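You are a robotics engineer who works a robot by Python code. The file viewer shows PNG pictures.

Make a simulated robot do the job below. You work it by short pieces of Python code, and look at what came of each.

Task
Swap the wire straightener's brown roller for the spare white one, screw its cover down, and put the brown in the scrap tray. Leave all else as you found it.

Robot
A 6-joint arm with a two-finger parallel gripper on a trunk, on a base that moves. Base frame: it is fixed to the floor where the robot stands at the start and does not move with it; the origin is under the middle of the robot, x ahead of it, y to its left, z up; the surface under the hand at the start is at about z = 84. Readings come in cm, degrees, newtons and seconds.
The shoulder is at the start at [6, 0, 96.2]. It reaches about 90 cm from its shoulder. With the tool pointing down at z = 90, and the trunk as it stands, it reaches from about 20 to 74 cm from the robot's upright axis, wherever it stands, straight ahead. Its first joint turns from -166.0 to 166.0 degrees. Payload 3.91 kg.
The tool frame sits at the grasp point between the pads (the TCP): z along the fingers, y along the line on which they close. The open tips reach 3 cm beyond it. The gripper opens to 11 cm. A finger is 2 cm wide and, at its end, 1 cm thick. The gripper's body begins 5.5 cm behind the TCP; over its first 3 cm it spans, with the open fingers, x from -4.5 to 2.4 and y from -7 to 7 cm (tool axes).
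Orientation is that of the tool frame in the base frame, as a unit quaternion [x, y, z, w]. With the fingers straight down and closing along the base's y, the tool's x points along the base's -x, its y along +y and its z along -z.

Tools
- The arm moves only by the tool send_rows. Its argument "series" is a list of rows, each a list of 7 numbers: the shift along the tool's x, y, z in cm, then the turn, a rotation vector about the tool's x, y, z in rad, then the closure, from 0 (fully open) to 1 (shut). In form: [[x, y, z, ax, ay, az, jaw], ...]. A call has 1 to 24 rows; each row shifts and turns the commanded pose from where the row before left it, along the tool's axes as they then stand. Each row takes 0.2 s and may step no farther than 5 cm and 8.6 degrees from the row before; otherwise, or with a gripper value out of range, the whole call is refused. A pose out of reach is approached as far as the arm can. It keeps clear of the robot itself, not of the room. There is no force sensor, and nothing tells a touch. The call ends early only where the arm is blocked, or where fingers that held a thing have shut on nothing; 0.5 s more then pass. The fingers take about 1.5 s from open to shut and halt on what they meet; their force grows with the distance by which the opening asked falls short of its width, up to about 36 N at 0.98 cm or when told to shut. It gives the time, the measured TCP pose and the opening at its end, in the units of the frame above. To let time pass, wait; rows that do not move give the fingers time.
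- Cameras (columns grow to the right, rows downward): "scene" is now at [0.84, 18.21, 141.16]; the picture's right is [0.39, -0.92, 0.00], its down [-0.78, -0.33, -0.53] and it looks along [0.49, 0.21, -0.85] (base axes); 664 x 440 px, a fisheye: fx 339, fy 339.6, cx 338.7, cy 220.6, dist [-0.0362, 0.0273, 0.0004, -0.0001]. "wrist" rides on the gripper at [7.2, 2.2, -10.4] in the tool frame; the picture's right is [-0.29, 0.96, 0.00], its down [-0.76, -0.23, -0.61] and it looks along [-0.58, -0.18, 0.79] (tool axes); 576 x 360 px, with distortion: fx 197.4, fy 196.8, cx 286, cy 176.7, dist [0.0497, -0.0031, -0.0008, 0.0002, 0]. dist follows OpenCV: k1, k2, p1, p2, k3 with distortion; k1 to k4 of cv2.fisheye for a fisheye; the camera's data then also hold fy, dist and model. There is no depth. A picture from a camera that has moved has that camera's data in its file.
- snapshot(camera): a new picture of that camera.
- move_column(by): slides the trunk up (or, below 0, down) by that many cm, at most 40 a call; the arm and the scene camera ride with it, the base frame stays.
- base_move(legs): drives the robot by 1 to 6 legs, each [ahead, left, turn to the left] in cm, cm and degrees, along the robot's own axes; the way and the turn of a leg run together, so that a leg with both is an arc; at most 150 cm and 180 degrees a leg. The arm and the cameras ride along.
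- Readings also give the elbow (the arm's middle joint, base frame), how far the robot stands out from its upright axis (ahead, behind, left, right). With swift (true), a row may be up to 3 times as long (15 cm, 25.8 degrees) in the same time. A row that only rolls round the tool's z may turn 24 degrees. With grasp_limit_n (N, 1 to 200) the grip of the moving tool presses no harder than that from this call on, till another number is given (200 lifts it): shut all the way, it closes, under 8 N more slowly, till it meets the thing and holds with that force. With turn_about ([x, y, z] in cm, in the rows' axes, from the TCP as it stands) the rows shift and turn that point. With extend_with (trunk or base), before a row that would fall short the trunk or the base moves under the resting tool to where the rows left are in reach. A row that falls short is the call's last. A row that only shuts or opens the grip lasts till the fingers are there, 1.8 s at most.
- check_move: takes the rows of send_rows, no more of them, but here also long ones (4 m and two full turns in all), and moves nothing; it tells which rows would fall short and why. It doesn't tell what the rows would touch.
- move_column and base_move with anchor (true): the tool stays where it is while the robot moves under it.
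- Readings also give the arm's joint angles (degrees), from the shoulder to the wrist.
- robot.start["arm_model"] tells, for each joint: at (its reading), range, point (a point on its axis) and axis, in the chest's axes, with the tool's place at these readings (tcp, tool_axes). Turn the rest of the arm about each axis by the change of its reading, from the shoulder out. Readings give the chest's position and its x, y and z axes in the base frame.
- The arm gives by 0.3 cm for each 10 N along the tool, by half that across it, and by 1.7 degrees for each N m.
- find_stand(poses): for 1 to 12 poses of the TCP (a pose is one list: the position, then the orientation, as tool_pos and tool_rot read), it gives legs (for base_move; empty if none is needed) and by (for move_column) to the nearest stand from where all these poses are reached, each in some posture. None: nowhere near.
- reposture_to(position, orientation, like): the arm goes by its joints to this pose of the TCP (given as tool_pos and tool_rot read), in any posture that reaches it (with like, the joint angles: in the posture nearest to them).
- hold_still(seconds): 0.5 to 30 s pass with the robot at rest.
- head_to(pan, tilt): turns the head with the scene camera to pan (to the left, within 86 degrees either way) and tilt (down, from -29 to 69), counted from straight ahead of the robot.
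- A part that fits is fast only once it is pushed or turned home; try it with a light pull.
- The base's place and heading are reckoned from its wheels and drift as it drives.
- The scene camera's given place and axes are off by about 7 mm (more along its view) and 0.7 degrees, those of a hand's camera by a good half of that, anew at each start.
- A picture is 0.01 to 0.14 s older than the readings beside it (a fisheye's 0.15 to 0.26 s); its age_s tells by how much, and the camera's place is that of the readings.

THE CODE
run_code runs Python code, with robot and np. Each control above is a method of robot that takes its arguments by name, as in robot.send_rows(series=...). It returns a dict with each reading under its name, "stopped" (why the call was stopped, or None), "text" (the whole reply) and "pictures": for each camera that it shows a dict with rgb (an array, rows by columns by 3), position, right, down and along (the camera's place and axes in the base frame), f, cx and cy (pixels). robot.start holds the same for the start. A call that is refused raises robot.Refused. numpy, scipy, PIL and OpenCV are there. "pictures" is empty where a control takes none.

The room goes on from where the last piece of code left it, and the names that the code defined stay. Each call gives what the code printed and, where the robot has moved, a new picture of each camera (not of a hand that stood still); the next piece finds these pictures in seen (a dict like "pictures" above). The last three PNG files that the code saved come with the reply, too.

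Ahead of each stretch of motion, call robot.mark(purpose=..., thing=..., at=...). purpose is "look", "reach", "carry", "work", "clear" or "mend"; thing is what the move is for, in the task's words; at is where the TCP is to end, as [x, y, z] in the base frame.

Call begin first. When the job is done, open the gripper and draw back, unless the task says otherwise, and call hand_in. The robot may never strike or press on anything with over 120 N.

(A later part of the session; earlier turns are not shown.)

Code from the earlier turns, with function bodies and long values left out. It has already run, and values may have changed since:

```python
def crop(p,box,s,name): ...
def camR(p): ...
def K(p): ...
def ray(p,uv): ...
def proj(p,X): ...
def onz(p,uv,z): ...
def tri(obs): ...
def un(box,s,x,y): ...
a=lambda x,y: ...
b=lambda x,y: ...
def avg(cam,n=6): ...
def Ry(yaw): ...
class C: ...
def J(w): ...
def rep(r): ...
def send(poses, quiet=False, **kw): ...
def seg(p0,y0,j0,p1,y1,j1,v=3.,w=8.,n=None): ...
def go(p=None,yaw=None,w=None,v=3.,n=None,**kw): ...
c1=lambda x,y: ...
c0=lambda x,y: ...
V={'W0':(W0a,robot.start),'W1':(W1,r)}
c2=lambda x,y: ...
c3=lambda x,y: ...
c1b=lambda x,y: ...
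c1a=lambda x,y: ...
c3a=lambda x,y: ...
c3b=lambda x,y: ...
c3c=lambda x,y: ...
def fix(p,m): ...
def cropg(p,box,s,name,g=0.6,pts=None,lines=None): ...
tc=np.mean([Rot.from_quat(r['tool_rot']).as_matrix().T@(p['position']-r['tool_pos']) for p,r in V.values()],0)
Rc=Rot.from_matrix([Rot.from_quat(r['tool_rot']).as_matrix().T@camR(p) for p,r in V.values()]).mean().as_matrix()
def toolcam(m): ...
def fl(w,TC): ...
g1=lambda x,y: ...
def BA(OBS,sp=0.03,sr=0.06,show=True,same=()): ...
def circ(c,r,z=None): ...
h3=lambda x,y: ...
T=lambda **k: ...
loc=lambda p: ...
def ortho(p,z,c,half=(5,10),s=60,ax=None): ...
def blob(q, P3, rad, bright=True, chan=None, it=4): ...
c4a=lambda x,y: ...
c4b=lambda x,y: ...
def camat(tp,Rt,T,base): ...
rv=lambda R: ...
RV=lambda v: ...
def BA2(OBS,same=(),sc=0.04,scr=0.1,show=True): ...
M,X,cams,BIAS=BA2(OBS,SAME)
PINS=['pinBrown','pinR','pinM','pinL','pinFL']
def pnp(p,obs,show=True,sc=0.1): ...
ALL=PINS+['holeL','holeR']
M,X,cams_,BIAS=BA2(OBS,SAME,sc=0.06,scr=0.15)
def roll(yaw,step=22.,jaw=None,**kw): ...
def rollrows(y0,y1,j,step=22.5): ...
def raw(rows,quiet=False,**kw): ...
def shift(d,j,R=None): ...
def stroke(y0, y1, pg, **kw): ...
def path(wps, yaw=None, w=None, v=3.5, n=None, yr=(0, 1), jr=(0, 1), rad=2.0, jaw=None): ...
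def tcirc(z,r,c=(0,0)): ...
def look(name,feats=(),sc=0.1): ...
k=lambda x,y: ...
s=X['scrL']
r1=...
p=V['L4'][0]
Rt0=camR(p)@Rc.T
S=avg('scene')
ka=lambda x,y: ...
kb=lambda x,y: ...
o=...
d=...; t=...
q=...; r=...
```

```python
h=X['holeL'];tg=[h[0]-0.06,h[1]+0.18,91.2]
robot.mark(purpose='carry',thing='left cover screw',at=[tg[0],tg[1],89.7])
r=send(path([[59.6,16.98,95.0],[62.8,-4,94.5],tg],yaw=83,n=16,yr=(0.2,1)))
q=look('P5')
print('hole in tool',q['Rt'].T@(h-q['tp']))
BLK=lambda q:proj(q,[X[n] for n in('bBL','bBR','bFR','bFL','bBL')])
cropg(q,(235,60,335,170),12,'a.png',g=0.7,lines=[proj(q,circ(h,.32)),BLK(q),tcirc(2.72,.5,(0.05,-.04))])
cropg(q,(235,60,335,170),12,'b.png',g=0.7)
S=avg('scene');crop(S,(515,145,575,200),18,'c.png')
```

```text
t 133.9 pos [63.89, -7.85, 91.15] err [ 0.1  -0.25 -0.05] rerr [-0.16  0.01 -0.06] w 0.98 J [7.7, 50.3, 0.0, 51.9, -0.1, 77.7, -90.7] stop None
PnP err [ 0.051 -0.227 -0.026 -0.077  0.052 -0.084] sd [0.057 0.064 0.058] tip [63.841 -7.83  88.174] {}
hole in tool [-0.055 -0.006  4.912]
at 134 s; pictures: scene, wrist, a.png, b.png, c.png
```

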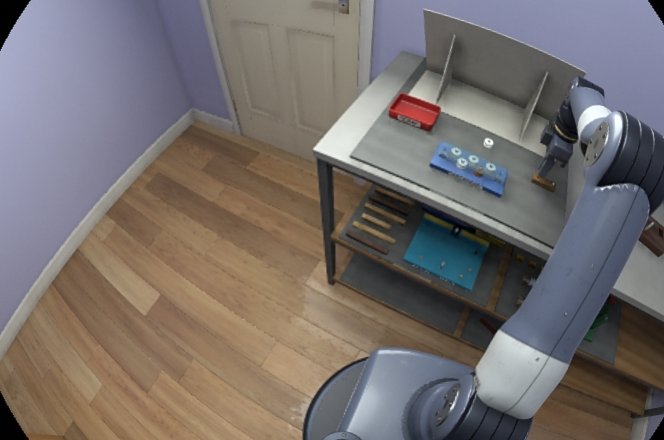

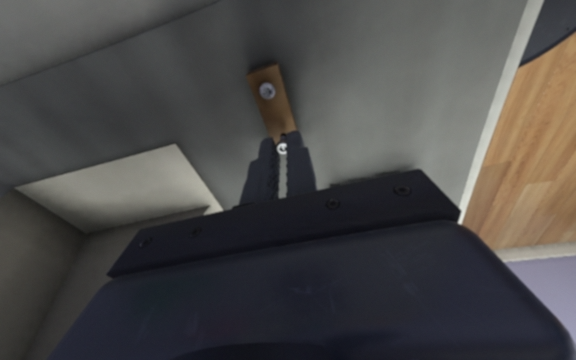

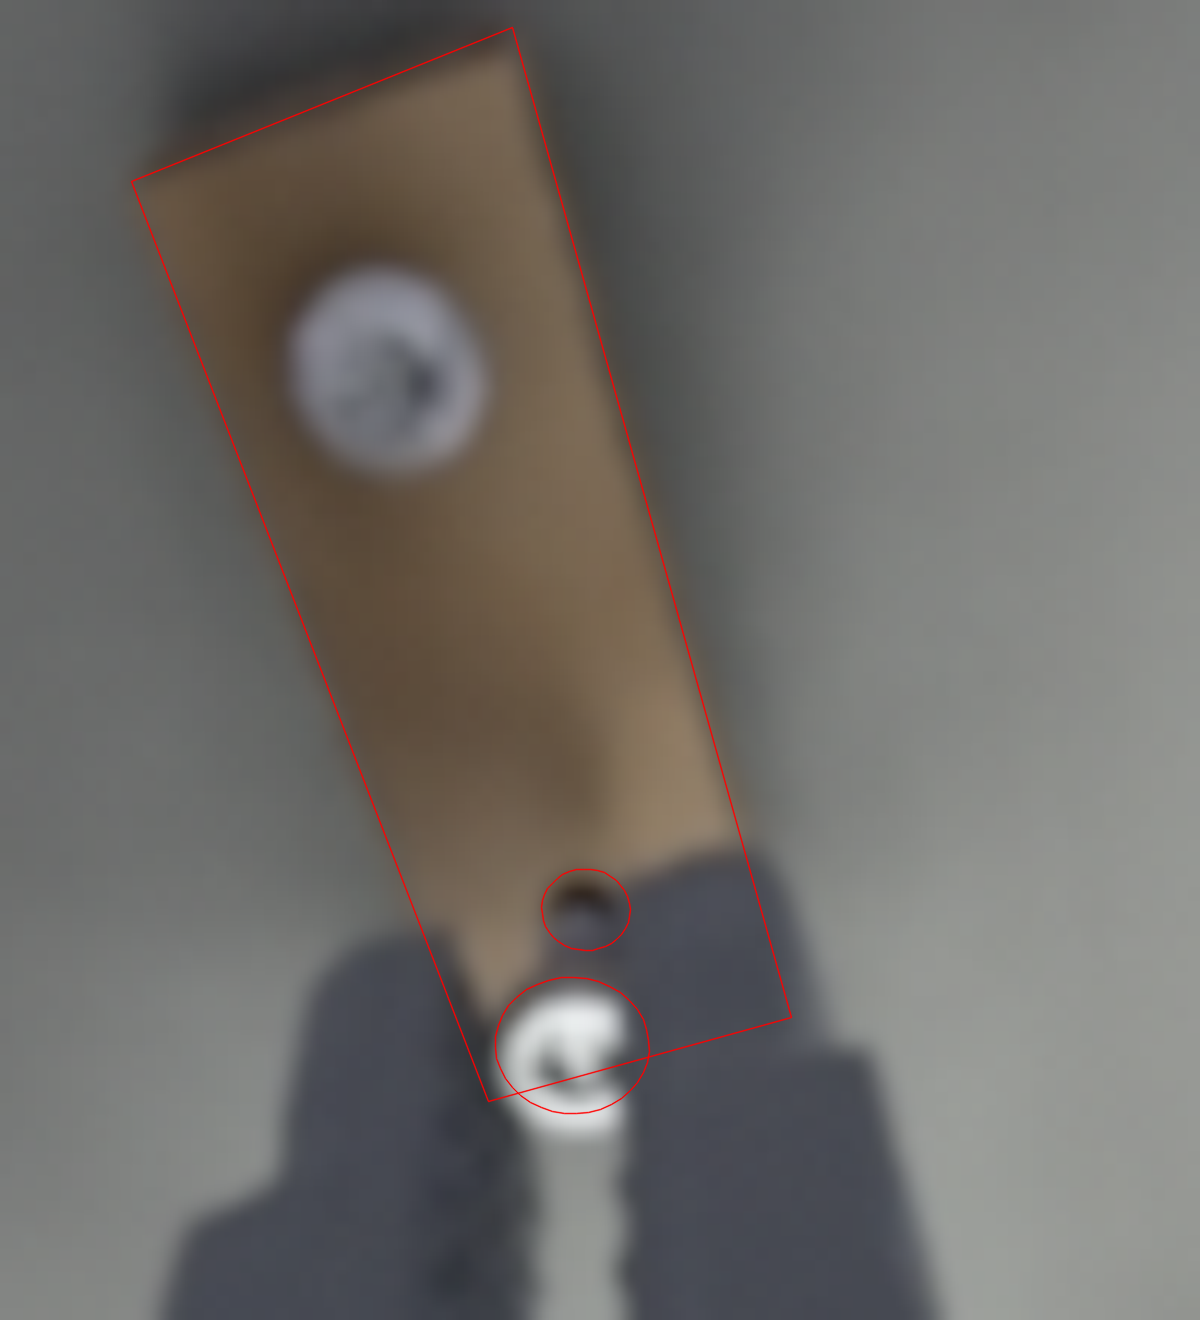

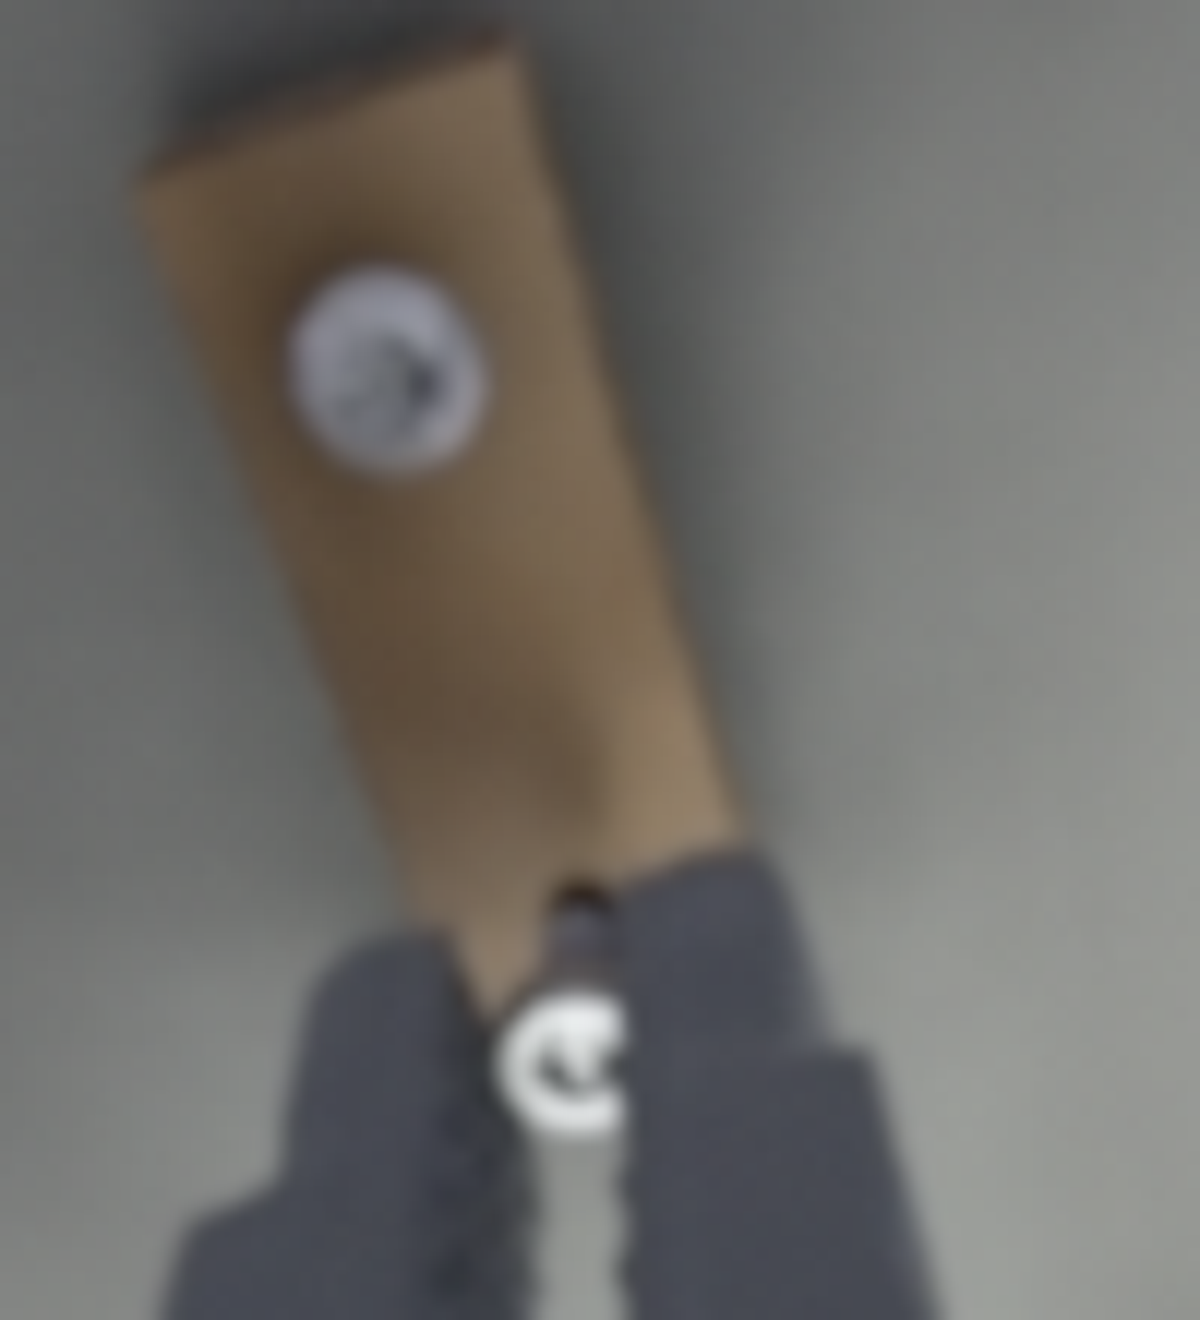

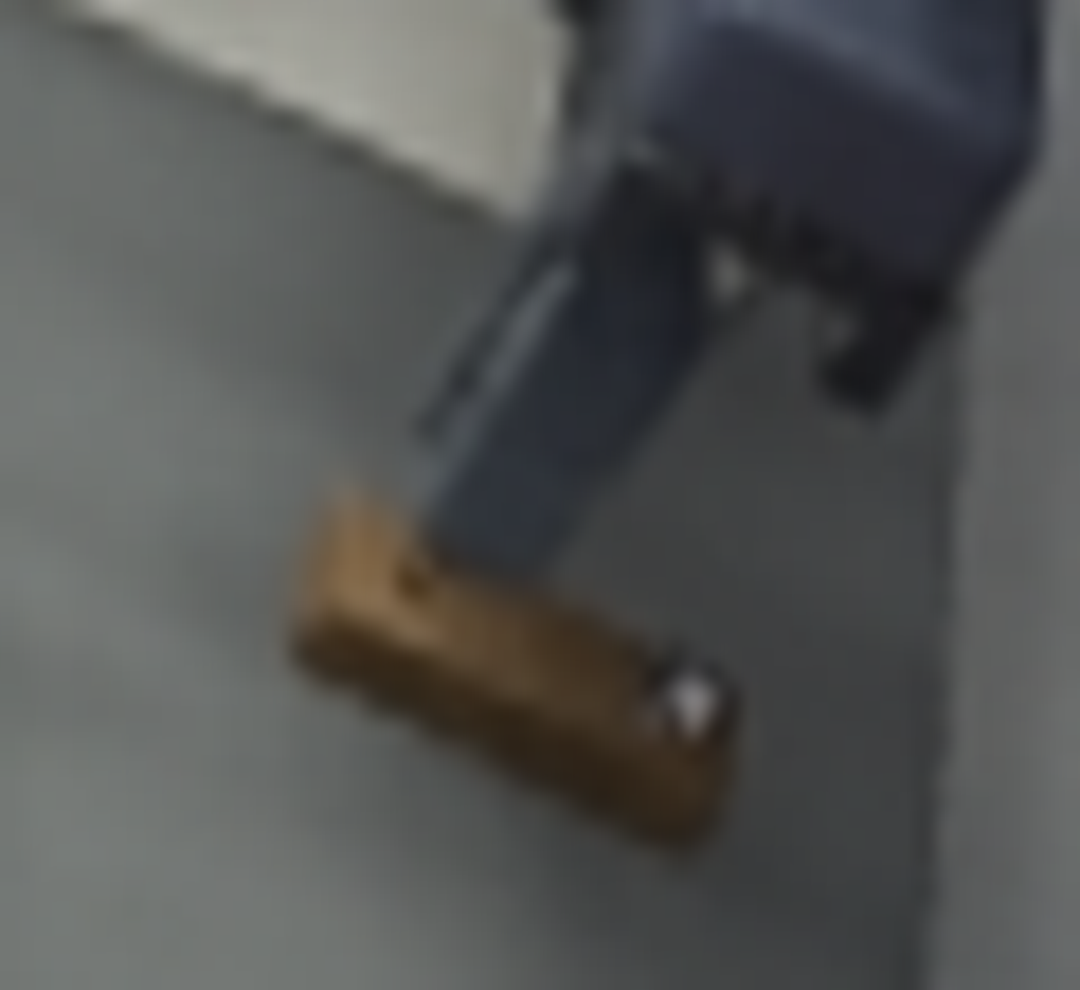

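```python
r=raw([[-0.08,0,0.3,0,0,0,1],[0,0,0.2,0,0,0,1],[0,0,0.15,0,0,0,1],[0,0,0.15,0,0,0,1],[0,0,0.2,0,0,0,1]])
q=look('P6')
cropg(q,(235,60,335,170),12,'a.png',g=0.7,lines=[BLK(q)])
```

```text
t 135.1 pos [63.92, -7.75, 90.15] err [ 0.12 -0.23 -0.05] rerr [-0.08  0.09  0.03] w 0.98 J [7.5, 50.9, 0.0, 52.5, -0.1, 76.6, -90.6] stop None
PnP err [ 0.092 -0.217  0.006 -0.019  0.051 -0.024] sd [0.056 0.065 0.058] tip [63.892 -7.738 87.206] {}
at 135 s; pictures: scene, wrist, a.png
```

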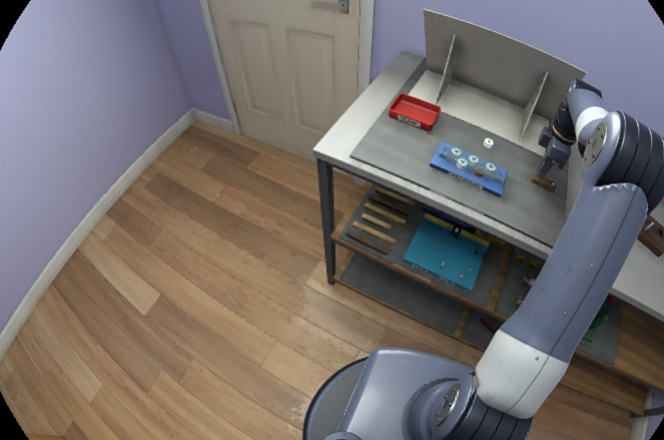

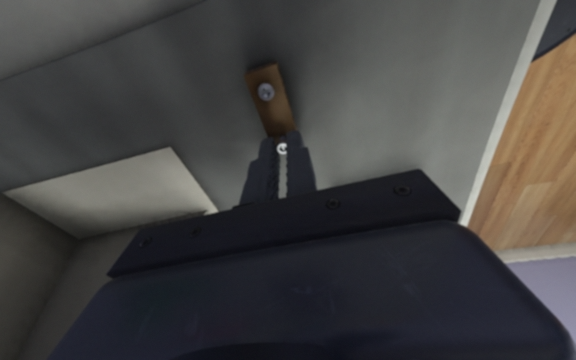

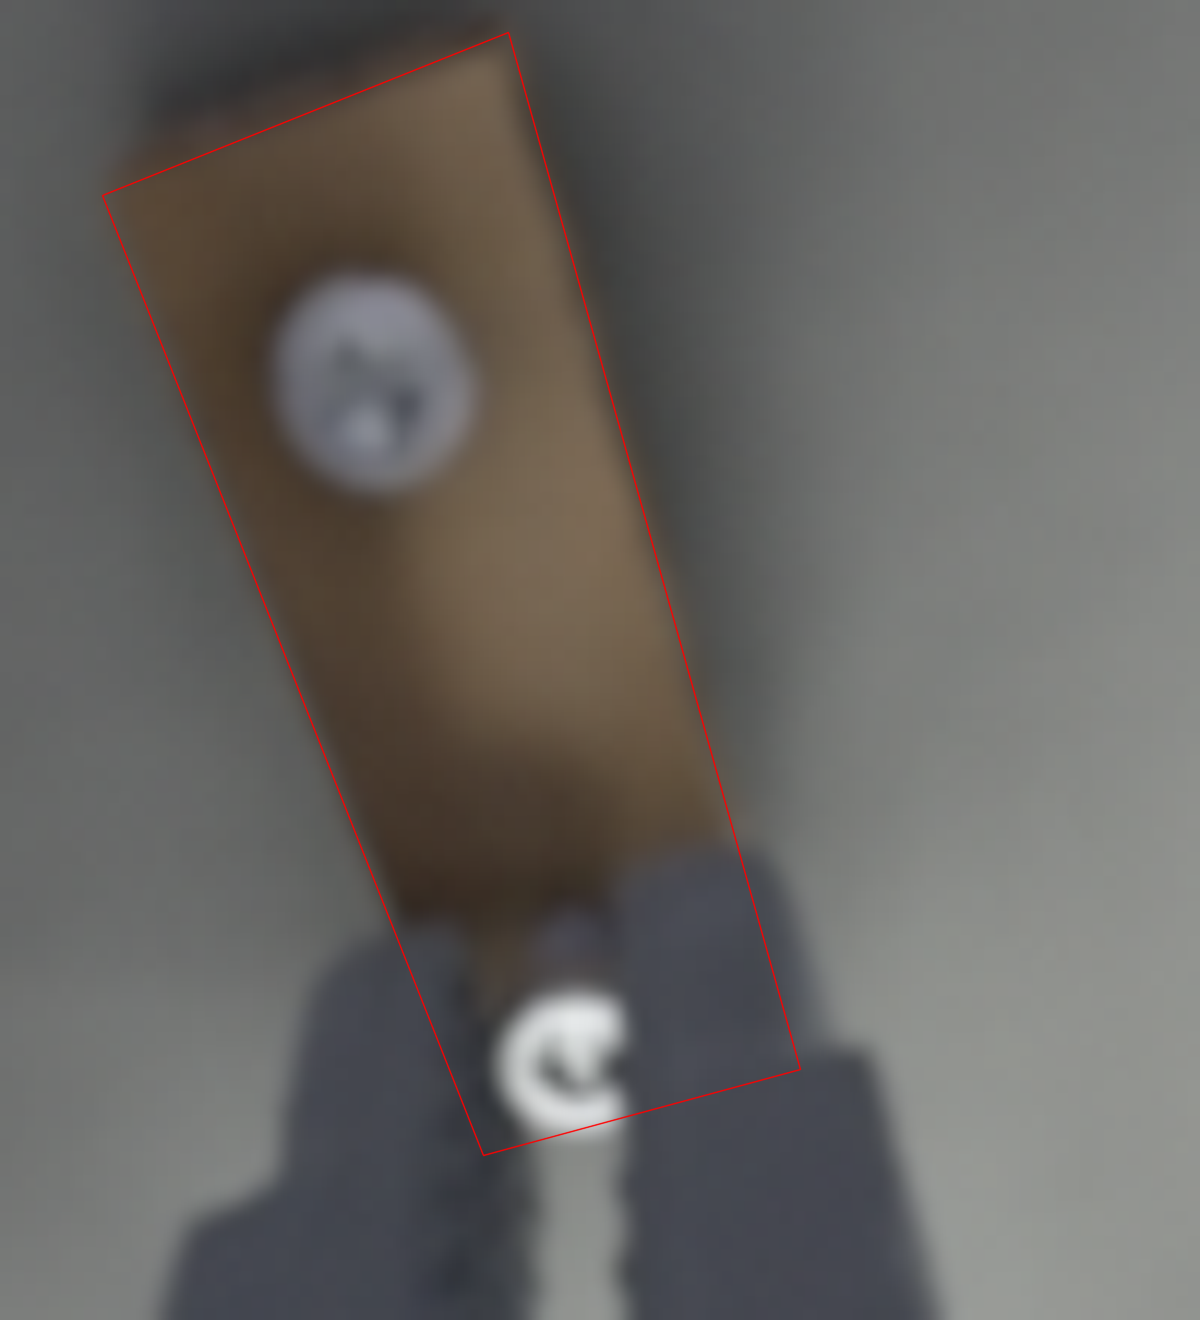

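```python
r=raw([[0,0,0.28,0,0,0,1],[0,0,0.25,0,0,0,1],[0,0,0.12,0,0,0,1]])
assert r['tool_pos'][2]-C.p[2]<0.15
PARK_L=(C.p.copy(),C.yaw)
robot.mark(purpose='clear',thing='left cover screw',at=[63.8,-7.5,93.5])
raw([[0,0,0,0,0,0,J(2.0)]])
q=look('P7');cropg(q,(235,60,335,170),12,'a.png',g=0.7,lines=[BLK(q)])
cen=(X['scrL']+X['scrR'])/2;U=(X['scrL']-X['scrR']);U/=np.linalg.norm(U);Nn=np.array([U[1],-U[0],0]);YS=np.degrees(np.arctan2(-U[0],U[1]));print(cen,YS)
for n in PINS: print(n,loc(X[n]))
tg=[cen[0]-0.1,cen[1]+0.1,92.8]
robot.mark(purpose='reach',thing='cover',at=[tg[0],tg[1],91.0])
r=send(path([[C.p[0],C.p[1],94.3],[tg[0],tg[1],94.3],tg],yaw=YS+90,w=6.4,n=12,jr=(0.2,0.9),rad=3))
q=look('C1',ALL);print('centre in tool',q['Rt'].T@(cen-q['tp']))
def rect(c,hn,hu,z): return np.array([[*(c+a*hn*Nn+b_*hu*U)[:2],z] for a,b_ in((1,1),(1,-1),(-1,-1),(-1,1),(1,1))])
def dens(Pp,n=12): return np.vstack([np.linspace(a,b_,n) for a,b_ in zip(Pp[:-1],Pp[1:])])
cropg(q,(170,0,390,200),6,'b.png',g=0.8,lines=[proj(q,dens(rect(cen,2.4,8.15,88.73)))])
```

```text
t 135.9 pos [63.96, -7.58, 89.61] err [ 0.16 -0.06  0.06] rerr [-0.16  0.01 -0.06] w 0.98 J [7.5, 51.2, 0.0, 53.2, -0.1, 75.6, -90.5] stop None
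t 136.5 pos [63.95, -7.54, 89.63] err [ 0.15 -0.02  0.08] rerr [-0.16  0.01  0.03] w 1.95 J [7.4, 51.2, 0.0, 53.2, -0.2, 75.6, -90.4] stop None
PnP err [ 0.087 -0.081  0.098 -0.105  0.076  0.028] sd [0.059 0.064 0.056] tip [63.885 -7.606 86.648] {}
[58.954  9.912 89.027] -6.864757553132362
pinBrown [-1.254 -2.213 88.376]
pinR [ 1.209 -4.409 88.378]
pinM [ 1.222 -0.013 88.374]
pinL [ 1.197  4.411 88.376]
pinFL [-1.257  2.186 88.373]
t 139.3 pos [58.95, 10.02, 92.78] err [ 0.1   0.01 -0.02] rerr [ 0.02  0.32 -0.19] w 6.4 J [-10.6, 42.1, 0.0, 63.4, 0.1, 74.7, -72.4] stop None
PnP err [ 0.009 -0.121  0.093  0.096  0.163 -0.217] sd [0.018 0.019 0.044] tip [58.855  9.895 89.893] {'pinBrown': [-0.1, -0.3], 'pinR': [0.1, 0.0], 'pinM': [-0.2, -0.5], 'pinL': [-0.3, 0.2], 'pinFL': [1.3, 1.4]}
centre in tool [-0.027 -0.1    3.866]
at 139 s; pictures: scene, wrist, a.png, b.png
```

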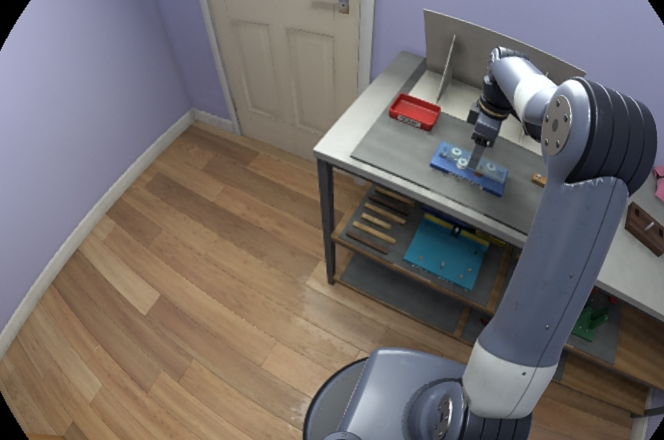

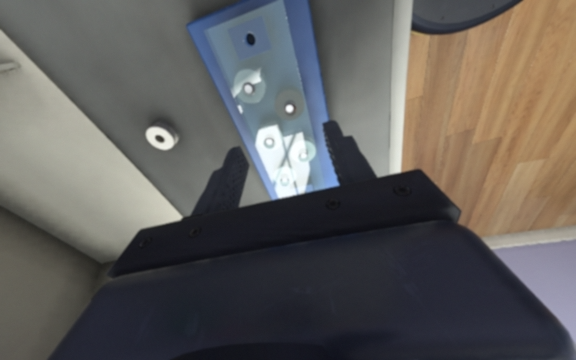

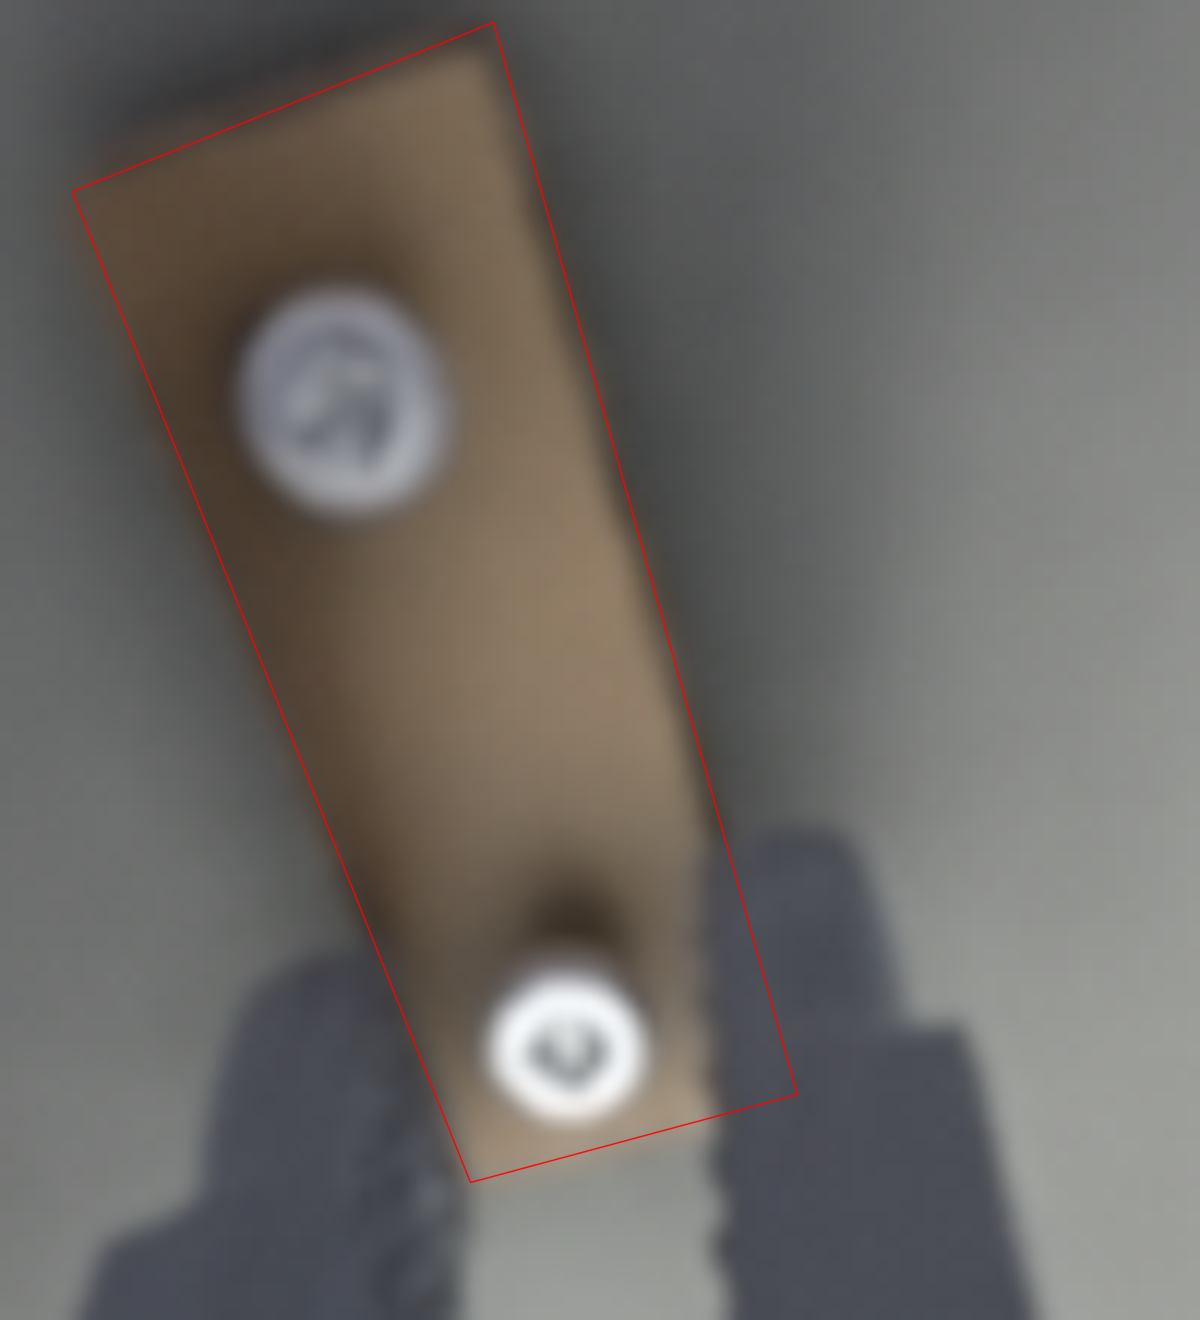

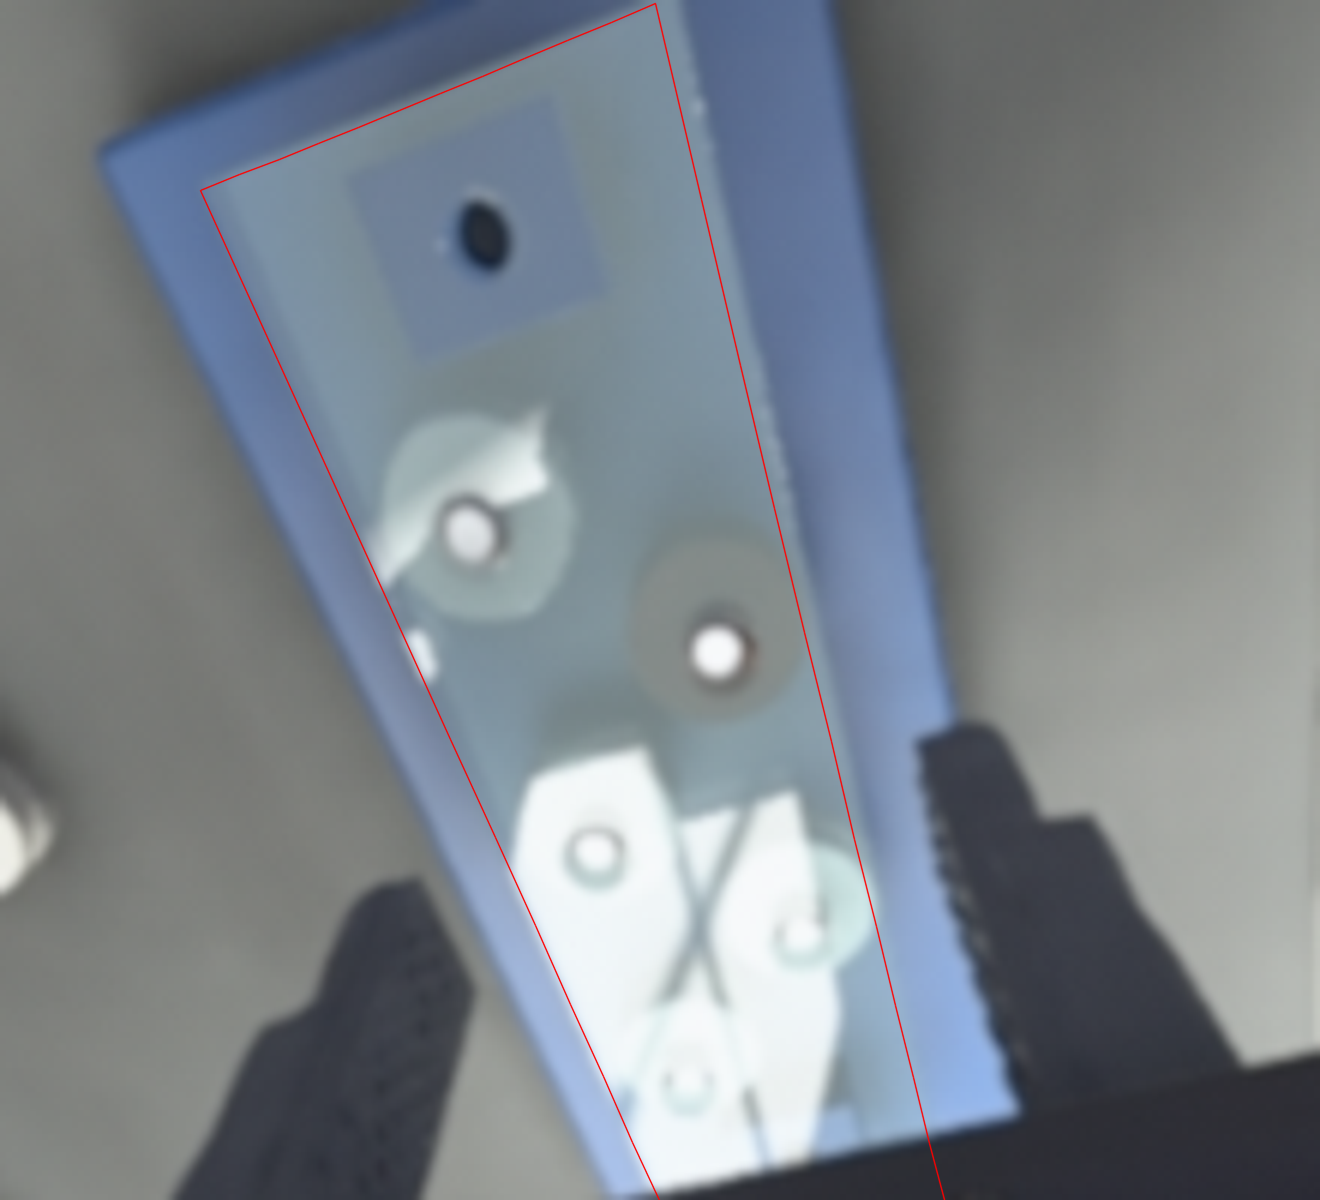

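```python
t=X['bFL'];d=ray(cams['W3'],c3b(35,465));tt=((t-cams['W3']['position'])[:2]@d[:2])/(d[:2]@d[:2]);print('mat',cams['W3']['position']+tt*d)
w0=np.array([70.25,6.2,86.4])
ob={v:blob(cams[v],onz(cams[v],u,86.4),0.42,False) for v,u in (('W1',c1(1049,598)),('L1',un((240,0),4,940,61)),('C1',(160,138)))}
X['white'],e=T(**ob);print(X['white'],e)
r=raw([shift([0.02,0.02,-0.8],C.jaw),shift([0,0,-0.7],C.jaw),shift([0,0,-0.33],C.jaw),[0,0,0,0,0,0,1]],grasp_limit_n=22)
COV=(C.p.copy(),C.yaw)
q=look('C2',['pinBrown','pinR','pinM']);print('centre in tool',q['Rt'].T@(cen-q['tp']))
cropg(q,(170,0,390,200),6,'a.png',g=0.8,lines=[proj(q,dens(rect(cen,2.4,8.15,88.73)))])
assert 4.4<r['grip_width']<5.1
robot.mark(purpose='carry',thing='cover',at=[55.3,-8.0,88.2])
r=raw([shift([0,0,0.2],1),shift([0,0,0.4],1),shift([0,0,0.5],1)])
q=look('C3',['pinBrown','pinR','pinM'])
cropg(q,(170,0,390,200),6,'b.png',g=0.8,lines=[proj(q,dens(rect(cen,2.4,8.15,88.73+1.1)))])
S=avg('scene');crop(S,(420,120,570,210),8,'c.png')
```

```text
mat [62.818 -6.373 84.967]
[70.208  6.279 86.274] [array([0. , 0.1]), array([-0., -0.]), array([ 0.1, -0. ])]
t 141.1 pos [58.96, 10.03, 91.13] err [ 0.09 -0.    0.16] rerr [ 0.09  0.08 -0.11] w 4.95 J [-10.5, 43.3, 0.0, 64.7, 0.2, 72.1, -72.5] stop None
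PnP err [ 0.077 -0.171  0.084  0.114  0.065 -0.159] sd [0.018 0.019 0.047] tip [58.948  9.866 88.054] {'pinBrown': [-0.1, -0.2], 'pinR': [0.5, 0.1], 'pinM': [-0.4, 0.0]}
centre in tool [-0.047  0.001  2.027]
t 142.0 pos [58.95, 9.84, 92.08] err [ 0.08 -0.19  0.01] rerr [ 0.09  0.08 -0.11] w 4.92 J [-10.5, 42.6, 0.0, 63.9, 0.1, 73.5, -72.5] stop None
PnP err [ 0.081 -0.258  0.063  0.076  0.058 -0.13 ] sd [0.02  0.025 0.052] tip [58.952  9.778 89.133] {'pinBrown': [0.1, -0.1], 'pinM': [-0.3, 0.0]}
at 142 s; pictures: scene, wrist, a.png, b.png, c.png
```

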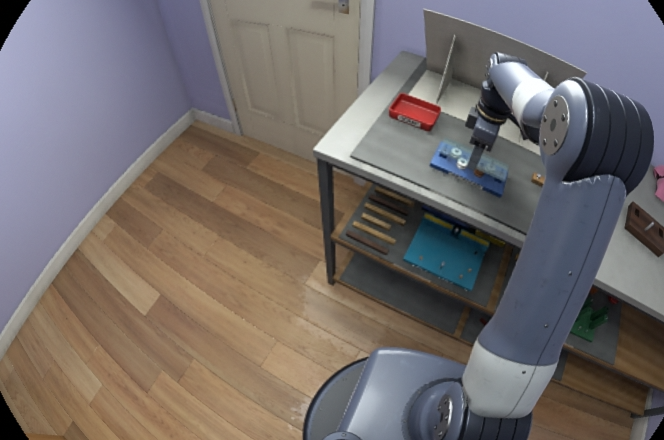

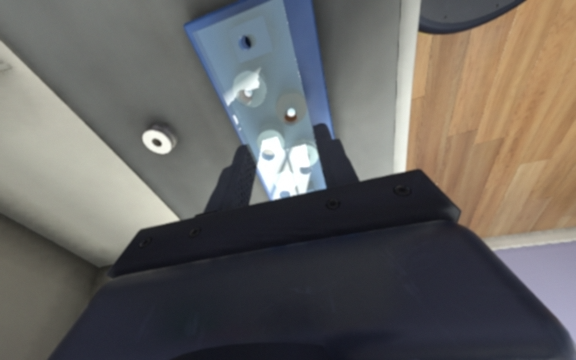

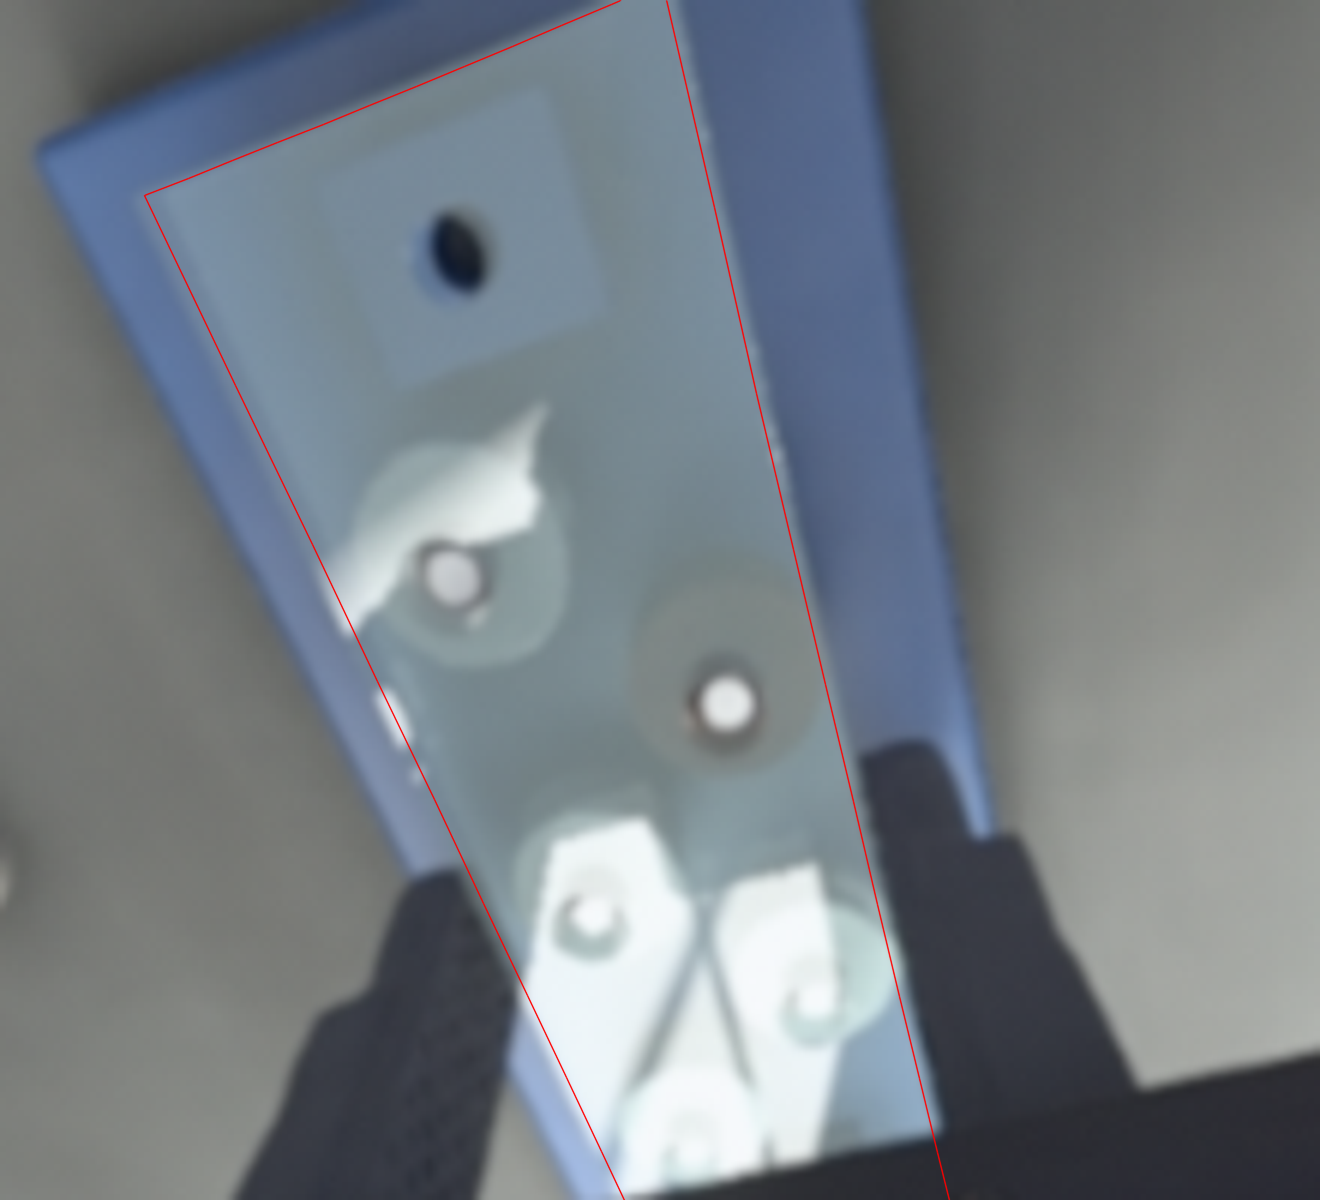

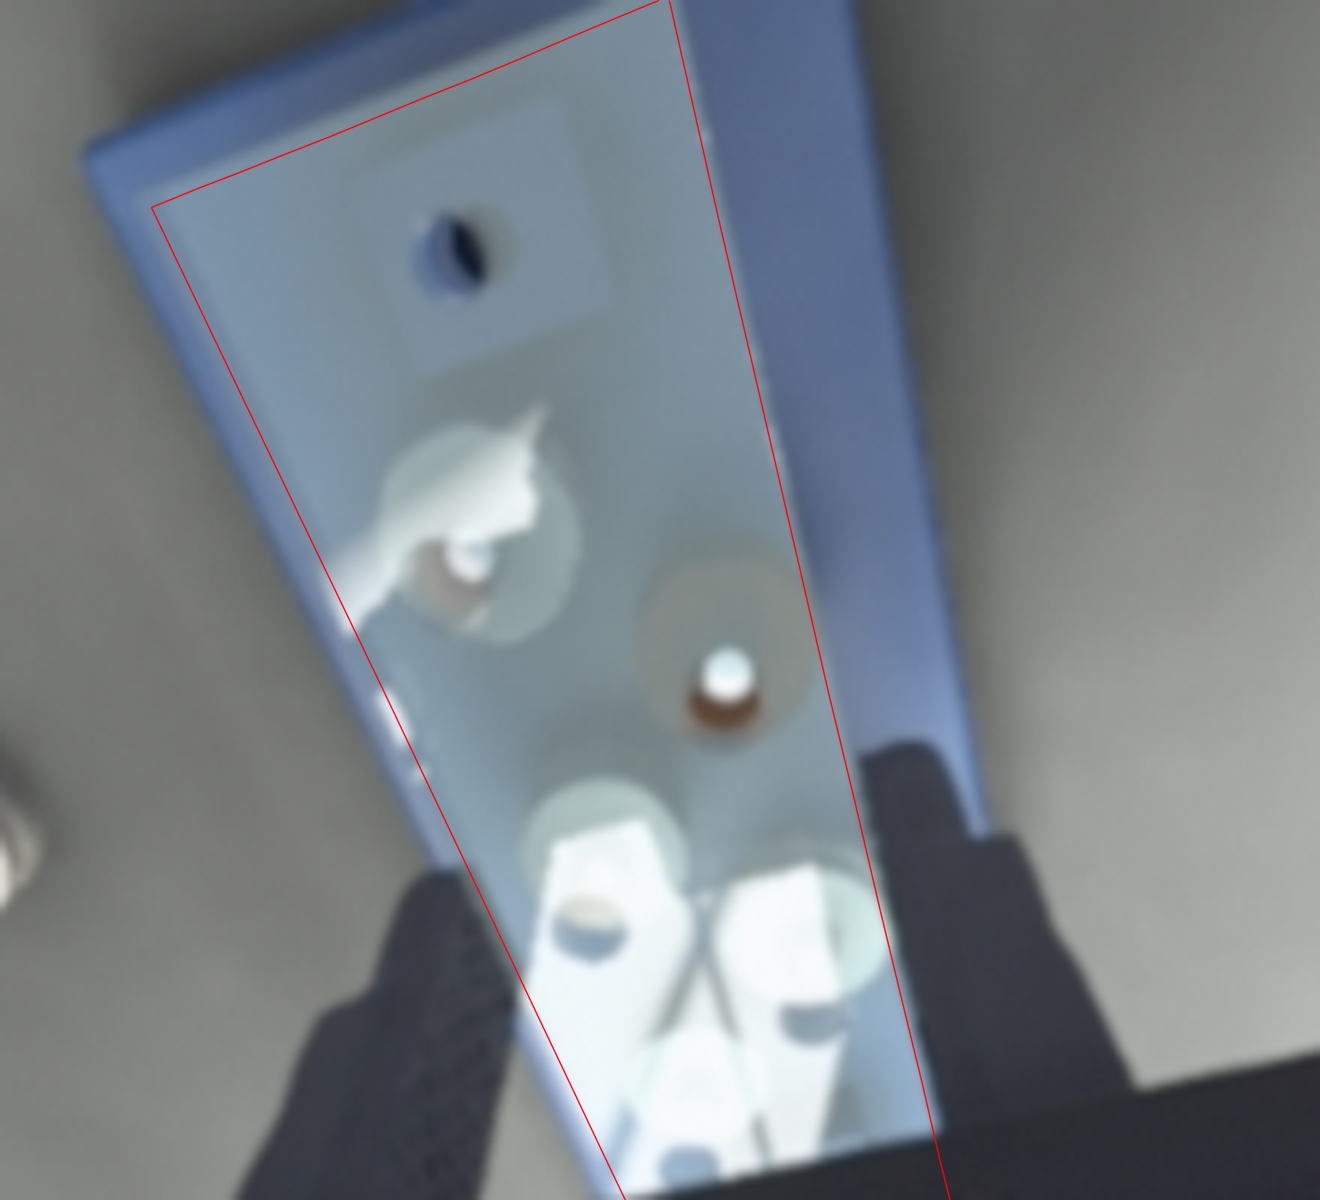

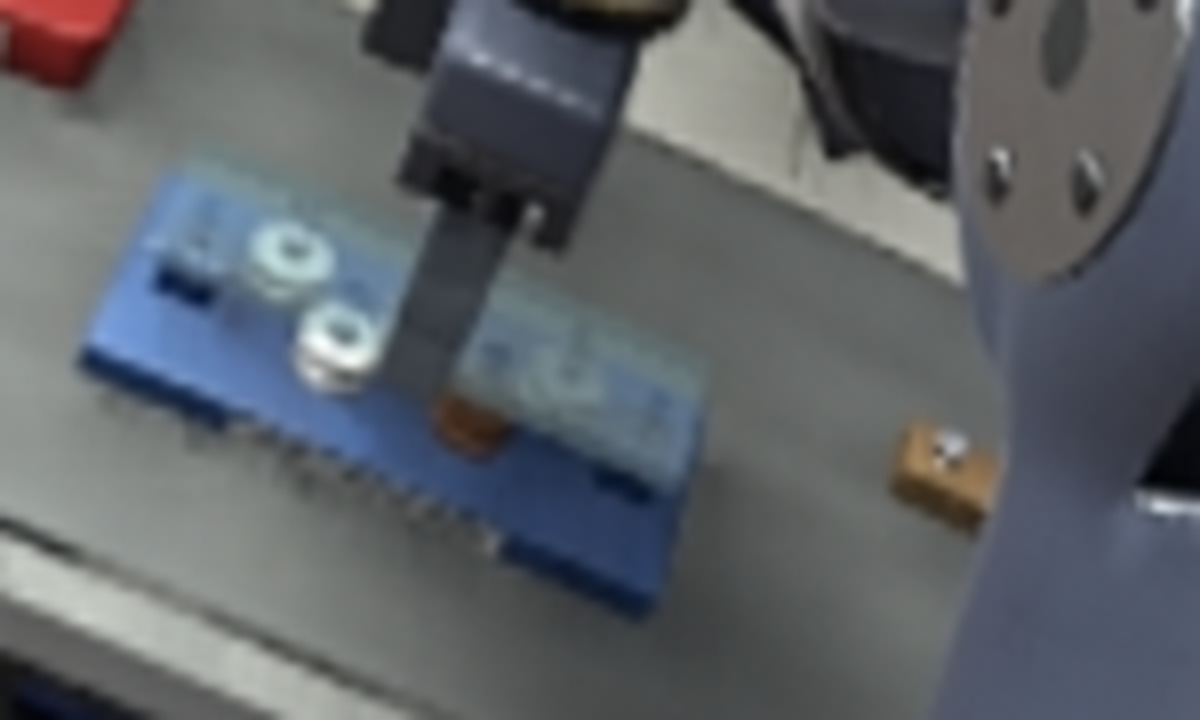

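```python
tg=COV[0]-18.1*U-1.8*Nn;print(tg)
robot.mark(purpose='carry',thing='cover',at=[tg[0],tg[1],88.05])
ps=path([[C.p[0],C.p[1]-0.5,93.0],[tg[0],tg[1],92.6],[tg[0],tg[1],88.5]],n=13,rad=1.8)
ps+=[([tg[0],tg[1],z],C.yaw,1) for z in(88.25,88.05)]
r=send(ps)
q=look('C4')
cropg(q,(170,0,390,200),6,'b.png',g=0.8)
S=avg('scene');crop(S,(450,130,600,240),8,'c.png')
```

```text
[54.924 -7.723 90.97 ]
t 145.3 pos [55.02, -7.81, 88.3] err [ 0.1  -0.09  0.25] rerr [ 0.09  0.08 -0.11] w 4.92 J [9.2, 39.4, 0.0, 76.9, 0.1, 63.9, -92.2] stop None
PnP err [ 0.042 -0.124  0.169  0.165  0.108 -0.136] sd [0.059 0.064 0.064] tip [54.96  -7.838 85.219] {}
at 145 s; pictures: scene, wrist, b.png, c.png
```

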